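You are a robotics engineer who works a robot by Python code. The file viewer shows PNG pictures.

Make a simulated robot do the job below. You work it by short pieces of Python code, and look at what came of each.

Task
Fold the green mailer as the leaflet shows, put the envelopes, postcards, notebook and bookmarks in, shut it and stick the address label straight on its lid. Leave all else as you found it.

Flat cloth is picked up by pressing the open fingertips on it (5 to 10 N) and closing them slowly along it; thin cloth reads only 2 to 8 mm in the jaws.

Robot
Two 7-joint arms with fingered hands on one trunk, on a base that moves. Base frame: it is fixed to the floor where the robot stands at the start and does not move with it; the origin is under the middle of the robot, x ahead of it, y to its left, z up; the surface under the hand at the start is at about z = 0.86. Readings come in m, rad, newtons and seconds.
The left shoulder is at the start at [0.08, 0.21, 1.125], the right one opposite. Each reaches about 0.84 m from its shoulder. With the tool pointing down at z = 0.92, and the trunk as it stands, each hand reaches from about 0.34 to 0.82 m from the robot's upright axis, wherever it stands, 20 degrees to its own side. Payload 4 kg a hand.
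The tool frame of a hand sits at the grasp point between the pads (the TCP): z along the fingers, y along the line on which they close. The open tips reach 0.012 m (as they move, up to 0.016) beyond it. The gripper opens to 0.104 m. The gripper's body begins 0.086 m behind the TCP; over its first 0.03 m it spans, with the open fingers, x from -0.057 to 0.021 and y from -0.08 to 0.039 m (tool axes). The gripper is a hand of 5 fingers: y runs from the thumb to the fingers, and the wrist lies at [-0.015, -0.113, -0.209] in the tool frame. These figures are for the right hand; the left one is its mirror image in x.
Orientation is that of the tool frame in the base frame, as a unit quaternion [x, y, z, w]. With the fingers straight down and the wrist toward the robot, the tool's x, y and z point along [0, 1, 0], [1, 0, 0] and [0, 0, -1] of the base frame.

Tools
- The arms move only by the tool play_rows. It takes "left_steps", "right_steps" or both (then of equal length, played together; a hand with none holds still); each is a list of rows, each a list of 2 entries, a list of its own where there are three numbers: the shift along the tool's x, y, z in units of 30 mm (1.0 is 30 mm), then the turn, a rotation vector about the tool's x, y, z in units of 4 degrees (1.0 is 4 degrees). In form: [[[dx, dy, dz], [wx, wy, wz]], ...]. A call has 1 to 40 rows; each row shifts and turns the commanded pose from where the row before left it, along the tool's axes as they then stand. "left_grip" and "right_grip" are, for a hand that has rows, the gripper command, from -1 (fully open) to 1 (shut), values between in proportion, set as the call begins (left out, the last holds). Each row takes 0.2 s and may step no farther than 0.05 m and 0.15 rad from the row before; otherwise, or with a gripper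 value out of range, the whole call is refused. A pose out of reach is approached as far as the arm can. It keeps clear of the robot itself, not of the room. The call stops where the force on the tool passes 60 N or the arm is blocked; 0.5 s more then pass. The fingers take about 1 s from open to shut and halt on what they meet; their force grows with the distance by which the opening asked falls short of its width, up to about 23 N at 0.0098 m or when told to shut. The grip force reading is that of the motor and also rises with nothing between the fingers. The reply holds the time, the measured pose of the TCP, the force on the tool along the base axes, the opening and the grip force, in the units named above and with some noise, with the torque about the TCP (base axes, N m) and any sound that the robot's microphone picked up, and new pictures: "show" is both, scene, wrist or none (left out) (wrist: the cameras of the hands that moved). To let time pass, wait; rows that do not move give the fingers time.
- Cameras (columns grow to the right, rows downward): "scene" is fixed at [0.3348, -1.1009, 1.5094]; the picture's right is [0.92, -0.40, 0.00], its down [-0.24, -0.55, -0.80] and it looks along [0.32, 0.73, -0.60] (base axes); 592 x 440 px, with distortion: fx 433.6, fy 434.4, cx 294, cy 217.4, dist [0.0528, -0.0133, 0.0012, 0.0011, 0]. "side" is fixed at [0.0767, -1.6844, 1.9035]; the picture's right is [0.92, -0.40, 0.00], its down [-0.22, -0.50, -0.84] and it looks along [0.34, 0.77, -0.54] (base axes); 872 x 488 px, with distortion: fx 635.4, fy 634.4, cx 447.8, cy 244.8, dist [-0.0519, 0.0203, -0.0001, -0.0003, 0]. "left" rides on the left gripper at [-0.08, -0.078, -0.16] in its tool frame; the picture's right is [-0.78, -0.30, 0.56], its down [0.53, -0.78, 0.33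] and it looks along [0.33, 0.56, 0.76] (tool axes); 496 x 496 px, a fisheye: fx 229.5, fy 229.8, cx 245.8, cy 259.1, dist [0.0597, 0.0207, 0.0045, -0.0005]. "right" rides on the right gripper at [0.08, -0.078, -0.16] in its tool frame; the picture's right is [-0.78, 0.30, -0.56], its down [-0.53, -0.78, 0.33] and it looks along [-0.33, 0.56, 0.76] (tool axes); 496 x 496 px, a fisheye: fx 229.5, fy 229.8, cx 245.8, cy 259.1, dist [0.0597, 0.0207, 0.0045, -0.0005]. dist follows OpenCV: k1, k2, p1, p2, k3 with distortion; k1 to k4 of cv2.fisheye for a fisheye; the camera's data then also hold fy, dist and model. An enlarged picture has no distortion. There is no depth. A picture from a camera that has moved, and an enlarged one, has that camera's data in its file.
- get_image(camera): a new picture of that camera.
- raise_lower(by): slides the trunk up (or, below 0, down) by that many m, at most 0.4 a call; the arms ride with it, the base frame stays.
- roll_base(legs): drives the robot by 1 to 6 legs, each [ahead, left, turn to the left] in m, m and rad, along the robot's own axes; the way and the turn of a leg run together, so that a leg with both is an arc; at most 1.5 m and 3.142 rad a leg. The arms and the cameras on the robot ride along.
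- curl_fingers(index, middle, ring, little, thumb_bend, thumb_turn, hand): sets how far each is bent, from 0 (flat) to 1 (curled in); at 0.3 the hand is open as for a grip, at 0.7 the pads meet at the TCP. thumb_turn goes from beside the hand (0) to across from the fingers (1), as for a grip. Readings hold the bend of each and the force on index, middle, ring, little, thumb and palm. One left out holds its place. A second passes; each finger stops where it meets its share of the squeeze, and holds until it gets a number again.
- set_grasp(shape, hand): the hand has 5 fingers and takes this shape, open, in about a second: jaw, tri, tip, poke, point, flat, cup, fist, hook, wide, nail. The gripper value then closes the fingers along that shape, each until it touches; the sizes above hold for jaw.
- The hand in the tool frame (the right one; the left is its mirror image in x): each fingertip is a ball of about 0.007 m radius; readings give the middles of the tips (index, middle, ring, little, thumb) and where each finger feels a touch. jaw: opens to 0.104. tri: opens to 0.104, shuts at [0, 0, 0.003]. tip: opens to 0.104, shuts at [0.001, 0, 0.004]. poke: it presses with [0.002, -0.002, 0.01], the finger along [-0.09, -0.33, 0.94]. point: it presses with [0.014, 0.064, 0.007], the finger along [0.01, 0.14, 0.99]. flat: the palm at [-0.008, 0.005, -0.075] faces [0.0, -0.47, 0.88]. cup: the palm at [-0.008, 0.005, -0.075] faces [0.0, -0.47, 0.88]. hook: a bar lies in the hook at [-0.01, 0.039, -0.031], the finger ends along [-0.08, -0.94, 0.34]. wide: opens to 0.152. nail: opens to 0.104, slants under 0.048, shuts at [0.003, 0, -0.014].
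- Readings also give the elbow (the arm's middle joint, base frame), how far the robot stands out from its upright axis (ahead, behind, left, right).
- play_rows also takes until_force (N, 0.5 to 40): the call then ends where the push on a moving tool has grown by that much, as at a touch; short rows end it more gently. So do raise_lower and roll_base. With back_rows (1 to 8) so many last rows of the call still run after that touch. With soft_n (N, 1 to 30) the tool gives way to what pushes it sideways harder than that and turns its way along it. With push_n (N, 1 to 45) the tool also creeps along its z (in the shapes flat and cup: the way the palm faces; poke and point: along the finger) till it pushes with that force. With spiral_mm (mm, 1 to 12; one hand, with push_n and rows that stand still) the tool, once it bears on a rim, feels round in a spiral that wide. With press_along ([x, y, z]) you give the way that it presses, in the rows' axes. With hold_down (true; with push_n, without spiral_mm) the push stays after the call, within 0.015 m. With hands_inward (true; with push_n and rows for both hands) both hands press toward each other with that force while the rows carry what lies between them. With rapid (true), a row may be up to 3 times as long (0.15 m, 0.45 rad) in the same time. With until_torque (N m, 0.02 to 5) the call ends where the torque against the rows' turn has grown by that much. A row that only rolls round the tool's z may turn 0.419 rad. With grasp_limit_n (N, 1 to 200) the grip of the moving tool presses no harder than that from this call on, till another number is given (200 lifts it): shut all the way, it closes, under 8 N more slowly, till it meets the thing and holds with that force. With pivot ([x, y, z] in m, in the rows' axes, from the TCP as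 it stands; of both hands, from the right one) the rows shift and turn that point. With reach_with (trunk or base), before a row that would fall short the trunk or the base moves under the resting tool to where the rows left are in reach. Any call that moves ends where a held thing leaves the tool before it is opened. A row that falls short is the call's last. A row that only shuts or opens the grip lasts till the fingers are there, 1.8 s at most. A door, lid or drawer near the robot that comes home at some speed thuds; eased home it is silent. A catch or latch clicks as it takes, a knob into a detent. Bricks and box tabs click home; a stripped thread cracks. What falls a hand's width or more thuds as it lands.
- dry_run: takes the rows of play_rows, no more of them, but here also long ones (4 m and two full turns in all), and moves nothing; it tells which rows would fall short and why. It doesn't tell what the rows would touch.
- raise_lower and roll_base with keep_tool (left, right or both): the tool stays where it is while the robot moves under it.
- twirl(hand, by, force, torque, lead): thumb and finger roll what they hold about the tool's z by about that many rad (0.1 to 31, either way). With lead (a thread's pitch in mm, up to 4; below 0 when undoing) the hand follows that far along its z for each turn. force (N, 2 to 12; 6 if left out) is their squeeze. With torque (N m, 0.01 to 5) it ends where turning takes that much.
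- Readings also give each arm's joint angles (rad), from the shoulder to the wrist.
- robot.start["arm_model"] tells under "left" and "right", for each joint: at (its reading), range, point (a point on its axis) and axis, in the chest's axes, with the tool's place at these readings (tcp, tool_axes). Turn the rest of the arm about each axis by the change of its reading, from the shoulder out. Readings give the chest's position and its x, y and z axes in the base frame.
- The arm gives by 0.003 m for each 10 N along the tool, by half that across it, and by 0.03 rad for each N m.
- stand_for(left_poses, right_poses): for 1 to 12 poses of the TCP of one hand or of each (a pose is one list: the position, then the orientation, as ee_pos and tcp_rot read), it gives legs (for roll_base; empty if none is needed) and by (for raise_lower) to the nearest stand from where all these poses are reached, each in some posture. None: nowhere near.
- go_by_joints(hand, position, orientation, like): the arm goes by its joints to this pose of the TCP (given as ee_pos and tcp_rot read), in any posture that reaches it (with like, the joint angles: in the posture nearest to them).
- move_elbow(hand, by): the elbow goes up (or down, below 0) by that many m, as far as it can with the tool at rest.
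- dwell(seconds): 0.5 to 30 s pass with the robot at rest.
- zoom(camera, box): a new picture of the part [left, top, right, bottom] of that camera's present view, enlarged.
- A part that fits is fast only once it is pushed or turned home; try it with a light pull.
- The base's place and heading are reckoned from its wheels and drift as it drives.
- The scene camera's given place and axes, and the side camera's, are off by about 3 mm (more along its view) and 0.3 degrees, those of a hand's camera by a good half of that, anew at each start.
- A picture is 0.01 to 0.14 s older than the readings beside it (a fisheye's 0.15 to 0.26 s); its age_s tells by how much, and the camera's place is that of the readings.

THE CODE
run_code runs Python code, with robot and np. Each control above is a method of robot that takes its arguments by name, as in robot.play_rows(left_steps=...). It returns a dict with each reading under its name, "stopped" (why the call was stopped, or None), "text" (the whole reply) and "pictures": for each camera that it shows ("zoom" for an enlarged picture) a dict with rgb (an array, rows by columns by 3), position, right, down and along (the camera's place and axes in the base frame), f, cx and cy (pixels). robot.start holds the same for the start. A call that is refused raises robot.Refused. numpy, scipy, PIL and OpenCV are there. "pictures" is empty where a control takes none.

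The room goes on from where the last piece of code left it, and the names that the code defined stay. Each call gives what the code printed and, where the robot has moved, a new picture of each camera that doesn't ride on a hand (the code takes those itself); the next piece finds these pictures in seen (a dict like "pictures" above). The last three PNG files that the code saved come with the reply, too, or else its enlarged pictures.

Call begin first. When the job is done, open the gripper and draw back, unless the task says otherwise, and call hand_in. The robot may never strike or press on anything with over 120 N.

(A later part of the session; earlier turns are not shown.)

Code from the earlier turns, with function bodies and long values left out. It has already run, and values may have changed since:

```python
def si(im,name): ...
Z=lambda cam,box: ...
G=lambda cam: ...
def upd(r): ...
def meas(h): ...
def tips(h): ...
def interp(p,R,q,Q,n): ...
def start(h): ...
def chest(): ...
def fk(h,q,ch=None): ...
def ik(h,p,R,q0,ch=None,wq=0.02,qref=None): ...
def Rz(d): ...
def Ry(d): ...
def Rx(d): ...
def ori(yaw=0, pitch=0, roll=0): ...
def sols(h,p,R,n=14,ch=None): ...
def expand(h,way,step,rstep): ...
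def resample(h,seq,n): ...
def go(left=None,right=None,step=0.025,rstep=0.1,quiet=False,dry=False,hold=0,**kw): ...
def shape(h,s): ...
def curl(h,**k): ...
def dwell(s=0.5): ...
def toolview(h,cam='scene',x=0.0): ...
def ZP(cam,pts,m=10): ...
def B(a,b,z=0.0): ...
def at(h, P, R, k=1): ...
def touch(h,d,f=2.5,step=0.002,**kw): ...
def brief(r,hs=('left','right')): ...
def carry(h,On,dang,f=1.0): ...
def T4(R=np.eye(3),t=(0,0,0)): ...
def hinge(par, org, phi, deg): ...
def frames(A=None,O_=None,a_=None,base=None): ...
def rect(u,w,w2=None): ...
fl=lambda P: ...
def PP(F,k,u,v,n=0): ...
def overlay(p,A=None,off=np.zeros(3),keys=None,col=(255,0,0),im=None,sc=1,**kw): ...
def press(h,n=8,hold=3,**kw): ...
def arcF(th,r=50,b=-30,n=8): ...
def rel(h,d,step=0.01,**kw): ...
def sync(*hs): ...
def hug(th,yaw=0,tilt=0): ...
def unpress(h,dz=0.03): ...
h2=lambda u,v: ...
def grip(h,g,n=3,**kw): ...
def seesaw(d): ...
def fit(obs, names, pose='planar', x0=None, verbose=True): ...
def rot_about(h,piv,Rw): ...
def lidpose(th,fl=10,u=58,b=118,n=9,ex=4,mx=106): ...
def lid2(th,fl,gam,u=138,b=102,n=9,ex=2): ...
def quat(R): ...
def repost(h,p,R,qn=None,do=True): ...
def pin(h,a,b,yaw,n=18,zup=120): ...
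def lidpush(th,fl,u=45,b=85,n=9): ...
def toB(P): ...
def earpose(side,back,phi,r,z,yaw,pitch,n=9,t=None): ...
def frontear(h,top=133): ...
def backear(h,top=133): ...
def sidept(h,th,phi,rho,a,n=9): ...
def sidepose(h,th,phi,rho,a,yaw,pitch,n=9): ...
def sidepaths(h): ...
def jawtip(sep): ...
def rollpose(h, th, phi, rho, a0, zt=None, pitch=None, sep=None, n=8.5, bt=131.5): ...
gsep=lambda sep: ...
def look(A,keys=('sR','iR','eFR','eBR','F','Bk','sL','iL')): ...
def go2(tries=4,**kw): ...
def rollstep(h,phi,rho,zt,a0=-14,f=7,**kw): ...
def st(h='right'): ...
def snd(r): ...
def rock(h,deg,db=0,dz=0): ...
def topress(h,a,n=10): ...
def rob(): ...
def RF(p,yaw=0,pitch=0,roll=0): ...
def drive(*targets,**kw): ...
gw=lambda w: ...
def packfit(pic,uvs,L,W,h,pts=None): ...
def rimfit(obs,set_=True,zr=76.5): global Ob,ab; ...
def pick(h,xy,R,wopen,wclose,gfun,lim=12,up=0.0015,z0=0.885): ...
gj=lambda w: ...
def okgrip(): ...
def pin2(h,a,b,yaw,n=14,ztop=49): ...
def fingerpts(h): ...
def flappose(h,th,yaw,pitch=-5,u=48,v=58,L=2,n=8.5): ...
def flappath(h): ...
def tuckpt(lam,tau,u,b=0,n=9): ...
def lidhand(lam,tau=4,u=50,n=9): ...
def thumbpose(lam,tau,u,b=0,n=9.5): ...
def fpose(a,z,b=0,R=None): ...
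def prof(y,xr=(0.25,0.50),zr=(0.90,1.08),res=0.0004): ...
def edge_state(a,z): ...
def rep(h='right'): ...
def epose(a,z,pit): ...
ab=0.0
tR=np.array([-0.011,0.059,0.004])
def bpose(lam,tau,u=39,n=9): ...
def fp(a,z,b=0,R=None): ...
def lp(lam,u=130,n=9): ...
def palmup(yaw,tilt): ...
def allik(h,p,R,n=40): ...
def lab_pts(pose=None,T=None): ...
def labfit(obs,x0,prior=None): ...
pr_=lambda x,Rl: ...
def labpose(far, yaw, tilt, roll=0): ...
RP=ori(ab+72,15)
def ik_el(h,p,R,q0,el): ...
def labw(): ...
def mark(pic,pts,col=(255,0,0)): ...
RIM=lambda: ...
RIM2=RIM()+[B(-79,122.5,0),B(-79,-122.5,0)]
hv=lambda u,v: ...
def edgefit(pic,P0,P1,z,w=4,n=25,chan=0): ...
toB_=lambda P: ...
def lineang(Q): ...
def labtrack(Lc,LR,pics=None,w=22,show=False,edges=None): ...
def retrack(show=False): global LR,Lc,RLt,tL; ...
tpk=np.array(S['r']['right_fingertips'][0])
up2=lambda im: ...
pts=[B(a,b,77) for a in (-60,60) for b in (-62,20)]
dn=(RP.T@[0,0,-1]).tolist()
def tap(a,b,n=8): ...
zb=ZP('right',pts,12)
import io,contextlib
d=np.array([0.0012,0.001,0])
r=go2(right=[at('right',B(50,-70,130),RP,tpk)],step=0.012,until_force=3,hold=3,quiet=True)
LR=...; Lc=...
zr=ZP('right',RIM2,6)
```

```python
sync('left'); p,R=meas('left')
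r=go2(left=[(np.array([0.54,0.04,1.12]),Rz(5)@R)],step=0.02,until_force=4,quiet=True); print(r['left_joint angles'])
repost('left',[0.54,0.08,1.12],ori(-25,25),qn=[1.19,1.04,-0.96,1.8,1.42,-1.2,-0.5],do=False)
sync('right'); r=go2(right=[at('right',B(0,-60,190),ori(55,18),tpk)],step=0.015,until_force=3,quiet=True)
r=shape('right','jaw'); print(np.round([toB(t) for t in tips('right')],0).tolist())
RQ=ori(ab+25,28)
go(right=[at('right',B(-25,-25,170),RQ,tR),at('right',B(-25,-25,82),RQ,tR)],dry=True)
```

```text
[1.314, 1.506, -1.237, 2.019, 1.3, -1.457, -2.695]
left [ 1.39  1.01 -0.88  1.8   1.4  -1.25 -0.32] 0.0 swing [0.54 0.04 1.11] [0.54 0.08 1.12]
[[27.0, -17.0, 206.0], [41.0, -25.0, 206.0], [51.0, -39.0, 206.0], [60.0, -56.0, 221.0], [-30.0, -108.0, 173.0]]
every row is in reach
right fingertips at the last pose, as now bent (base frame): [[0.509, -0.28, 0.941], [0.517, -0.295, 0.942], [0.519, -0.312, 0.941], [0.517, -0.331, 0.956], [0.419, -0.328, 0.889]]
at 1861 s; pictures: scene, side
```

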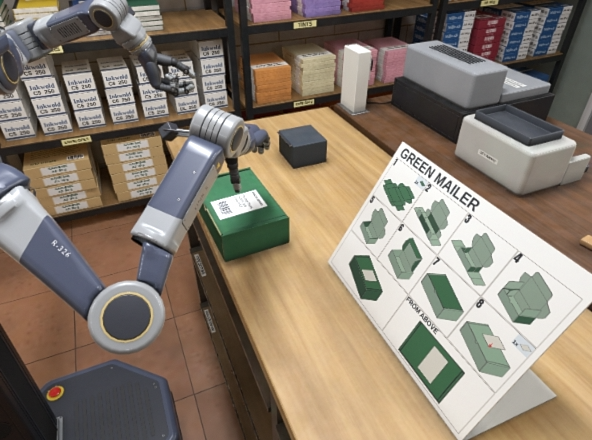

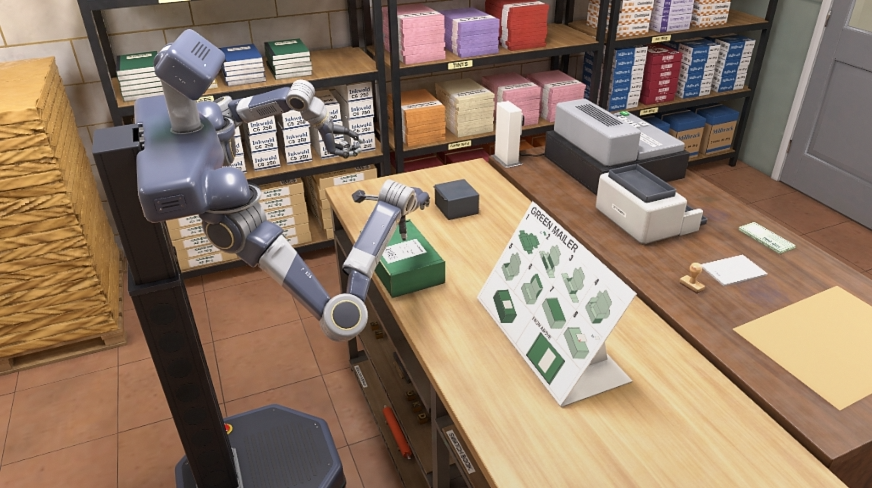

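```python
repost('left',[0.54,0.08,1.12],ori(-25,25),qn=[1.19,1.04,-0.96,1.8,1.42,-1.2,-0.5],do=True)
r=shape('left','jaw')
sync('right')
r=go2(right=[at('right',B(-22,-25,175),RQ,tR),at('right',B(-22,-25,95),RQ,tR)],step=0.012,until_force=3,hold=1)
print(np.round([toB(t) for t in tips('right')],0).tolist())
if not r['stopped']:
    sync('right'); r=touch('right',[0,0,-0.02],f=2,step=0.0015)
    dq=(RQ.T@[0,0,-1]).tolist()
    r=press('right',12,hold=12,press_along=dq); print(snd(r))
    r=press('right',1.6,hold=8,press_along=dq)
    d=np.array([0.001,0.0,0])
    for i in range(3):
        p,R=meas('right'); sync('right')
        r=upd(robot.play_rows(right_steps=[[(R.T@d/0.03).tolist(),[0,0,0]]]*3+[[[0,0,0],[0,0,0]]]*3,push_n=1.6,press_along=dq))
        print(r['stopped'],r.get('right_mean force'),r['right_finger forces'][:3],toB(tips('right')[1]))
    sync('right'); rel('right',[0,0,0.02],step=0.004)
r=go2(right=[at('right',B(-20,-60,200),ori(45,10),tR)],step=0.012,until_force=3,hold=3,quiet=True); dwell(0.5)
r=go2(right=[at('right',B(70,-50,190),ori(65,10),tR)],step=0.012,until_force=3,hold=3,quiet=True); dwell(0.5)
Lc,LR=labtrack(Lc,LR,w=25,show=True,edges=[[],[('FL','FR',.08,.92),('NL','FL',.1,.92),('NR','FR',.1,.92),('NL','NR',.1,.9)]])
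zr=ZP('right',RIM2,6); si(up2(mark(zr,RIM2)),'a.png')
```

```text
left [ 1.39  1.01 -0.88  1.8   1.4  -1.25 -0.32] 0.0 swing [0.54 0.04 1.11] [0.54 0.08 1.12]
None [1.566, 1.272, -1.189, 1.801, 1.648, -0.953, -0.316] [0.5398, 0.0803, 1.1199]
t=1872.7 stopped=
 right p=[0.4665, -0.3051, 0.9327] F=[1.3, 0.1, 0.2] w=0.0992 ff=[0.0, 0.0, 0.1, 0.0, 0.0, 0.1] err=[-0.6, 1.8, 1.9] mm 0.4 deg
[[-31.0, -8.0, 97.0], [-22.0, -24.0, 97.0], [-17.0, -39.0, 100.0], [-20.0, -58.0, 116.0], [-123.0, -57.0, 44.0]]
t=1875.9 stopped=stopped in row 14 (right hand): the force on the tool changed by as much as
 right p=[0.4684, -0.3056, 0.9147] F=[-0.3, 0.2, 1.9] w=0.0992 ff=[0.4, 1.3, 0.0, 0.0, 0.0, 0.0] touch=[[0.0057, 0.0558, 0.0082], [-0.0119, 0.057, 0.0085], None, None, None]
 stopped in row 14 (right hand): the force on the tool changed by as much as was asked; the commanded pose now lies on the row's line, as far along as the tool got
t=1878.8 stopped=
 right p=[0.4683, -0.3064, 0.9124] F=[-1.34, -1.29, 9.91] w=0.1010 ff=[3.4, 10.0, 0.1, 0.0, 0.0, 0.0] touch=[[0.0058, 0.0536, 0.0071], [-0.0134, 0.0626, 0.0115], None, None, None]
[]
t=1880.8 stopped=
 right p=[0.4681, -0.3082, 0.918] F=[2.13, 0.95, 6.38] w=0.1010 ff=[2.7, 0.0, 0.1, 0.0, 0.0, 0.0] touch=[[0.0056, 0.0478, 0.0101], None, None, None, None]
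None [-1.16, 0.42, 2.53] [1.3, 0.0, 0.0] [-18.4 -26.3  84.3]
None [-0.39, -0.13, 0.33] [0.0, 0.4, 0.0] [-15.7 -26.1  80.4]
None [-0.48, -0.04, 1.86] [0.3, 1.8, 0.0] [-12.2 -24.6  78.4]
label c [ -5.8 -24.6  72.1] ypr [-0.1 -1.5  0.1] FL [51.2 13.3 73.7] FR [ 51.1 -62.7  73.5] n 51 rms 0.11
at 1899 s; pictures: scene, side, b.png, a.png
```

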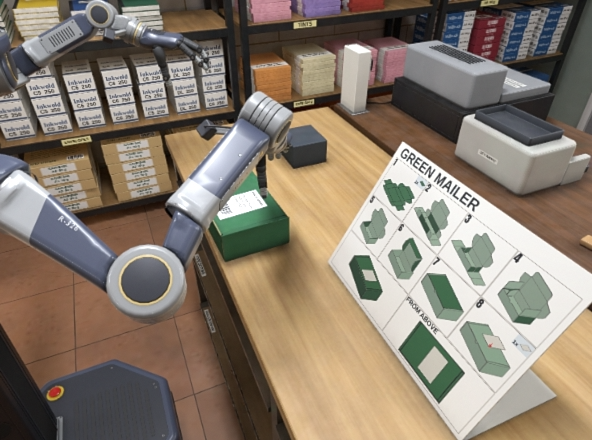

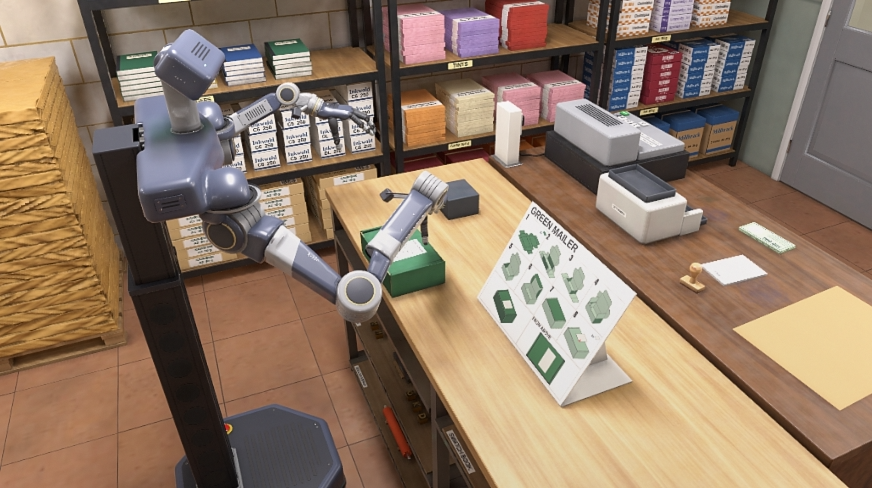

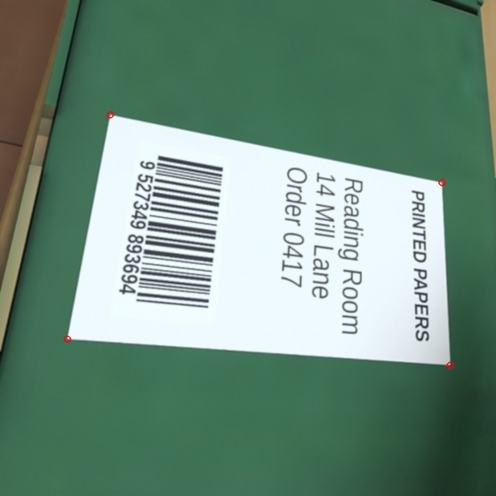

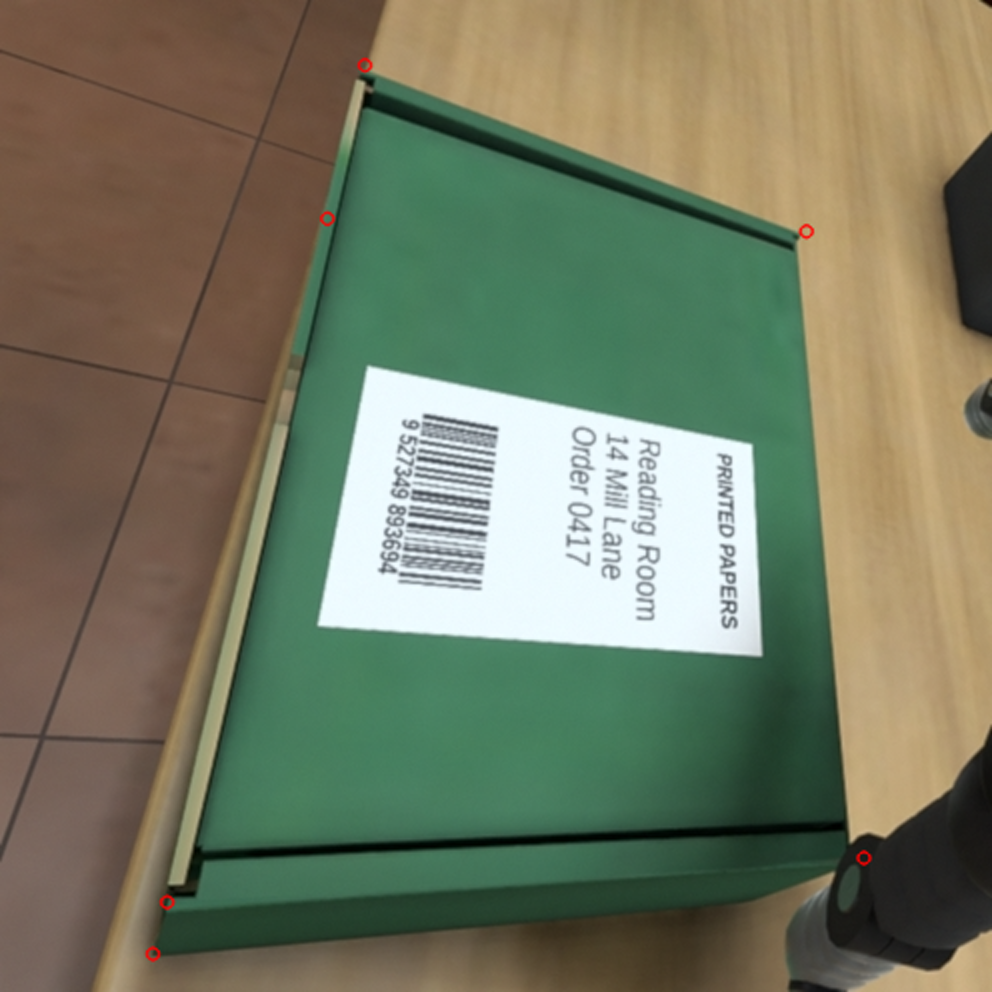

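```python
sync()
Wr=[(np.array([0.52,-0.42,1.10]),ori(45,15)),(np.array([0.44,-0.50,1.12]),ori(15,20))]
Wl=[(np.array([0.46,0.06,1.12]),ori(-15,20))]
go(right=Wr,dry=True); go(left=Wl,dry=True)
r=go2(right=Wr,step=0.02,until_force=4,right_grip=-1); r=go2(left=Wl,step=0.02,until_force=4,left_grip=-1)
r=dwell(20); print(snd(r),r['left_width'],r['right_width'])
s0=robot.start['pictures']['side']['rgb']; s1=G('side')['rgb']
si(np.concatenate([s0,s1],0),'a.png')
z=Z('scene',[170,110,345,270]); si(z['rgb'],'b.png')
z=Z('side',[340,170,490,305]); si(z['rgb'],'c.png')
```

```text
every row is in reach
right fingertips at the last pose, as now bent (base frame): [[0.494, -0.481, 1.137], [0.498, -0.497, 1.136], [0.501, -0.513, 1.14], [0.497, -0.531, 1.157], [0.388, -0.516, 1.098]]
every row is in reach
left fingertips at the last pose, as now bent (base frame): [[0.513, 0.04, 1.138], [0.518, 0.056, 1.137], [0.522, 0.073, 1.141], [0.517, 0.089, 1.158], [0.408, 0.074, 1.098]]
t=1908.0 stopped=
 right p=[0.4406, -0.5012, 1.1193] F=[0.2, 0.4, -0.3] w=0.1026 ff=[0.0, 0.0, 0.0, 0.1, 0.1, 0.0] err=[0.6, -1.2, -0.7] mm 0.4 deg
t=1912.2 stopped=
 left p=[0.4605, 0.0605, 1.119] F=[0.4, 0.2, 0.0] w=0.0985 ff=[0.0, 0.0, 0.0, 0.1, 0.1, 0.0] err=[0.5, 0.5, -1.0] mm 0.1 deg
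[] 0.0985 0.1026
at 1932 s; pictures: scene, side, a.png, b.png, c.png
```

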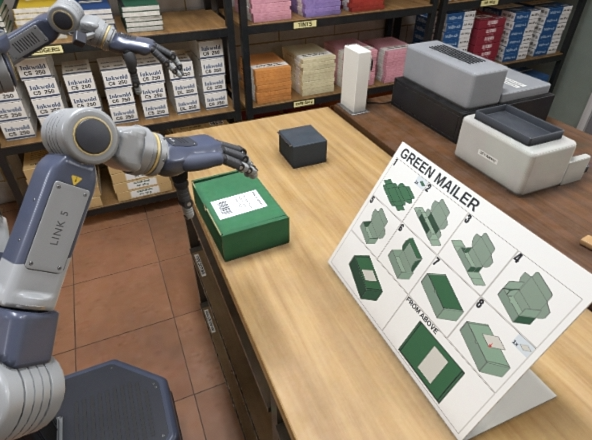

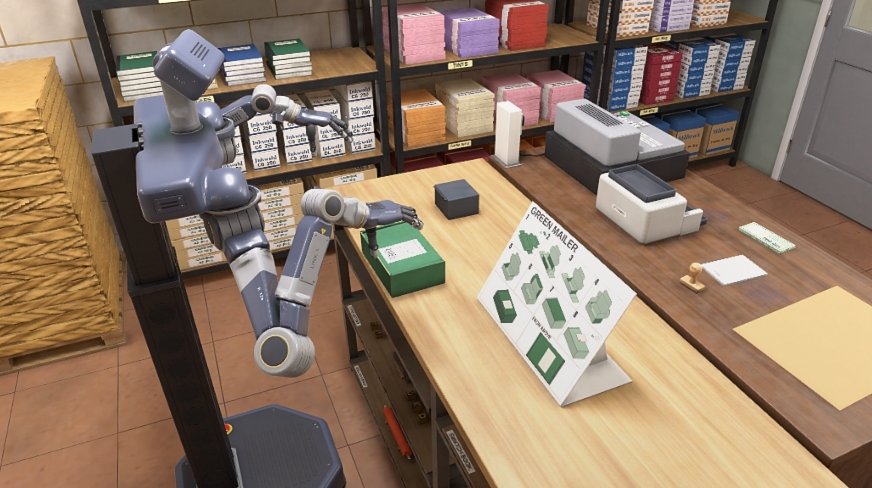

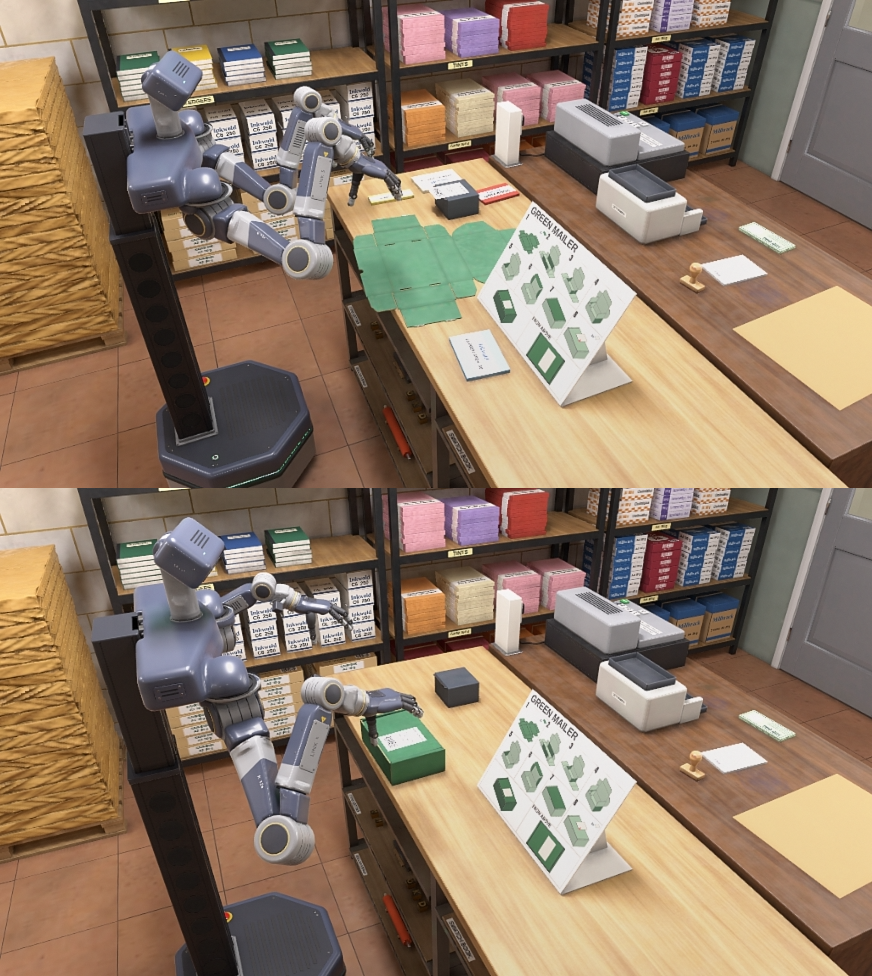

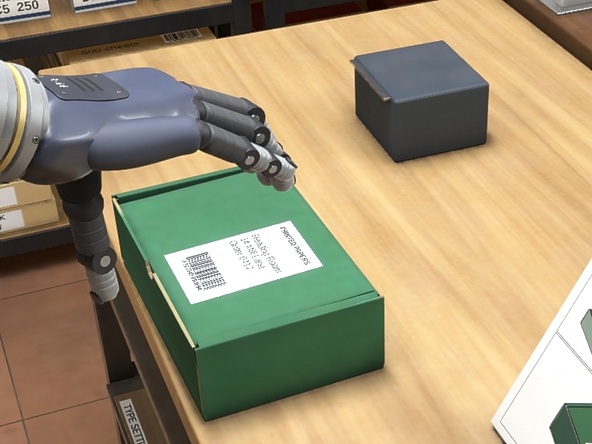

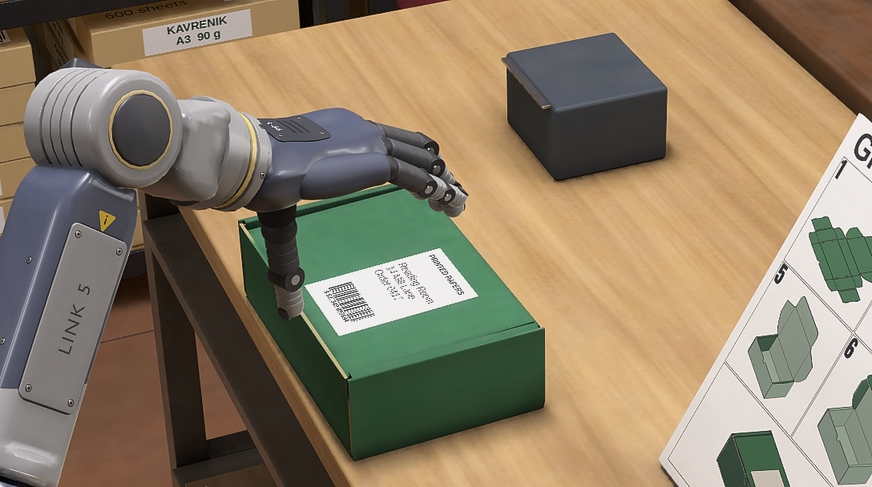

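Request:
hand_in()

```text
Handed in.
```

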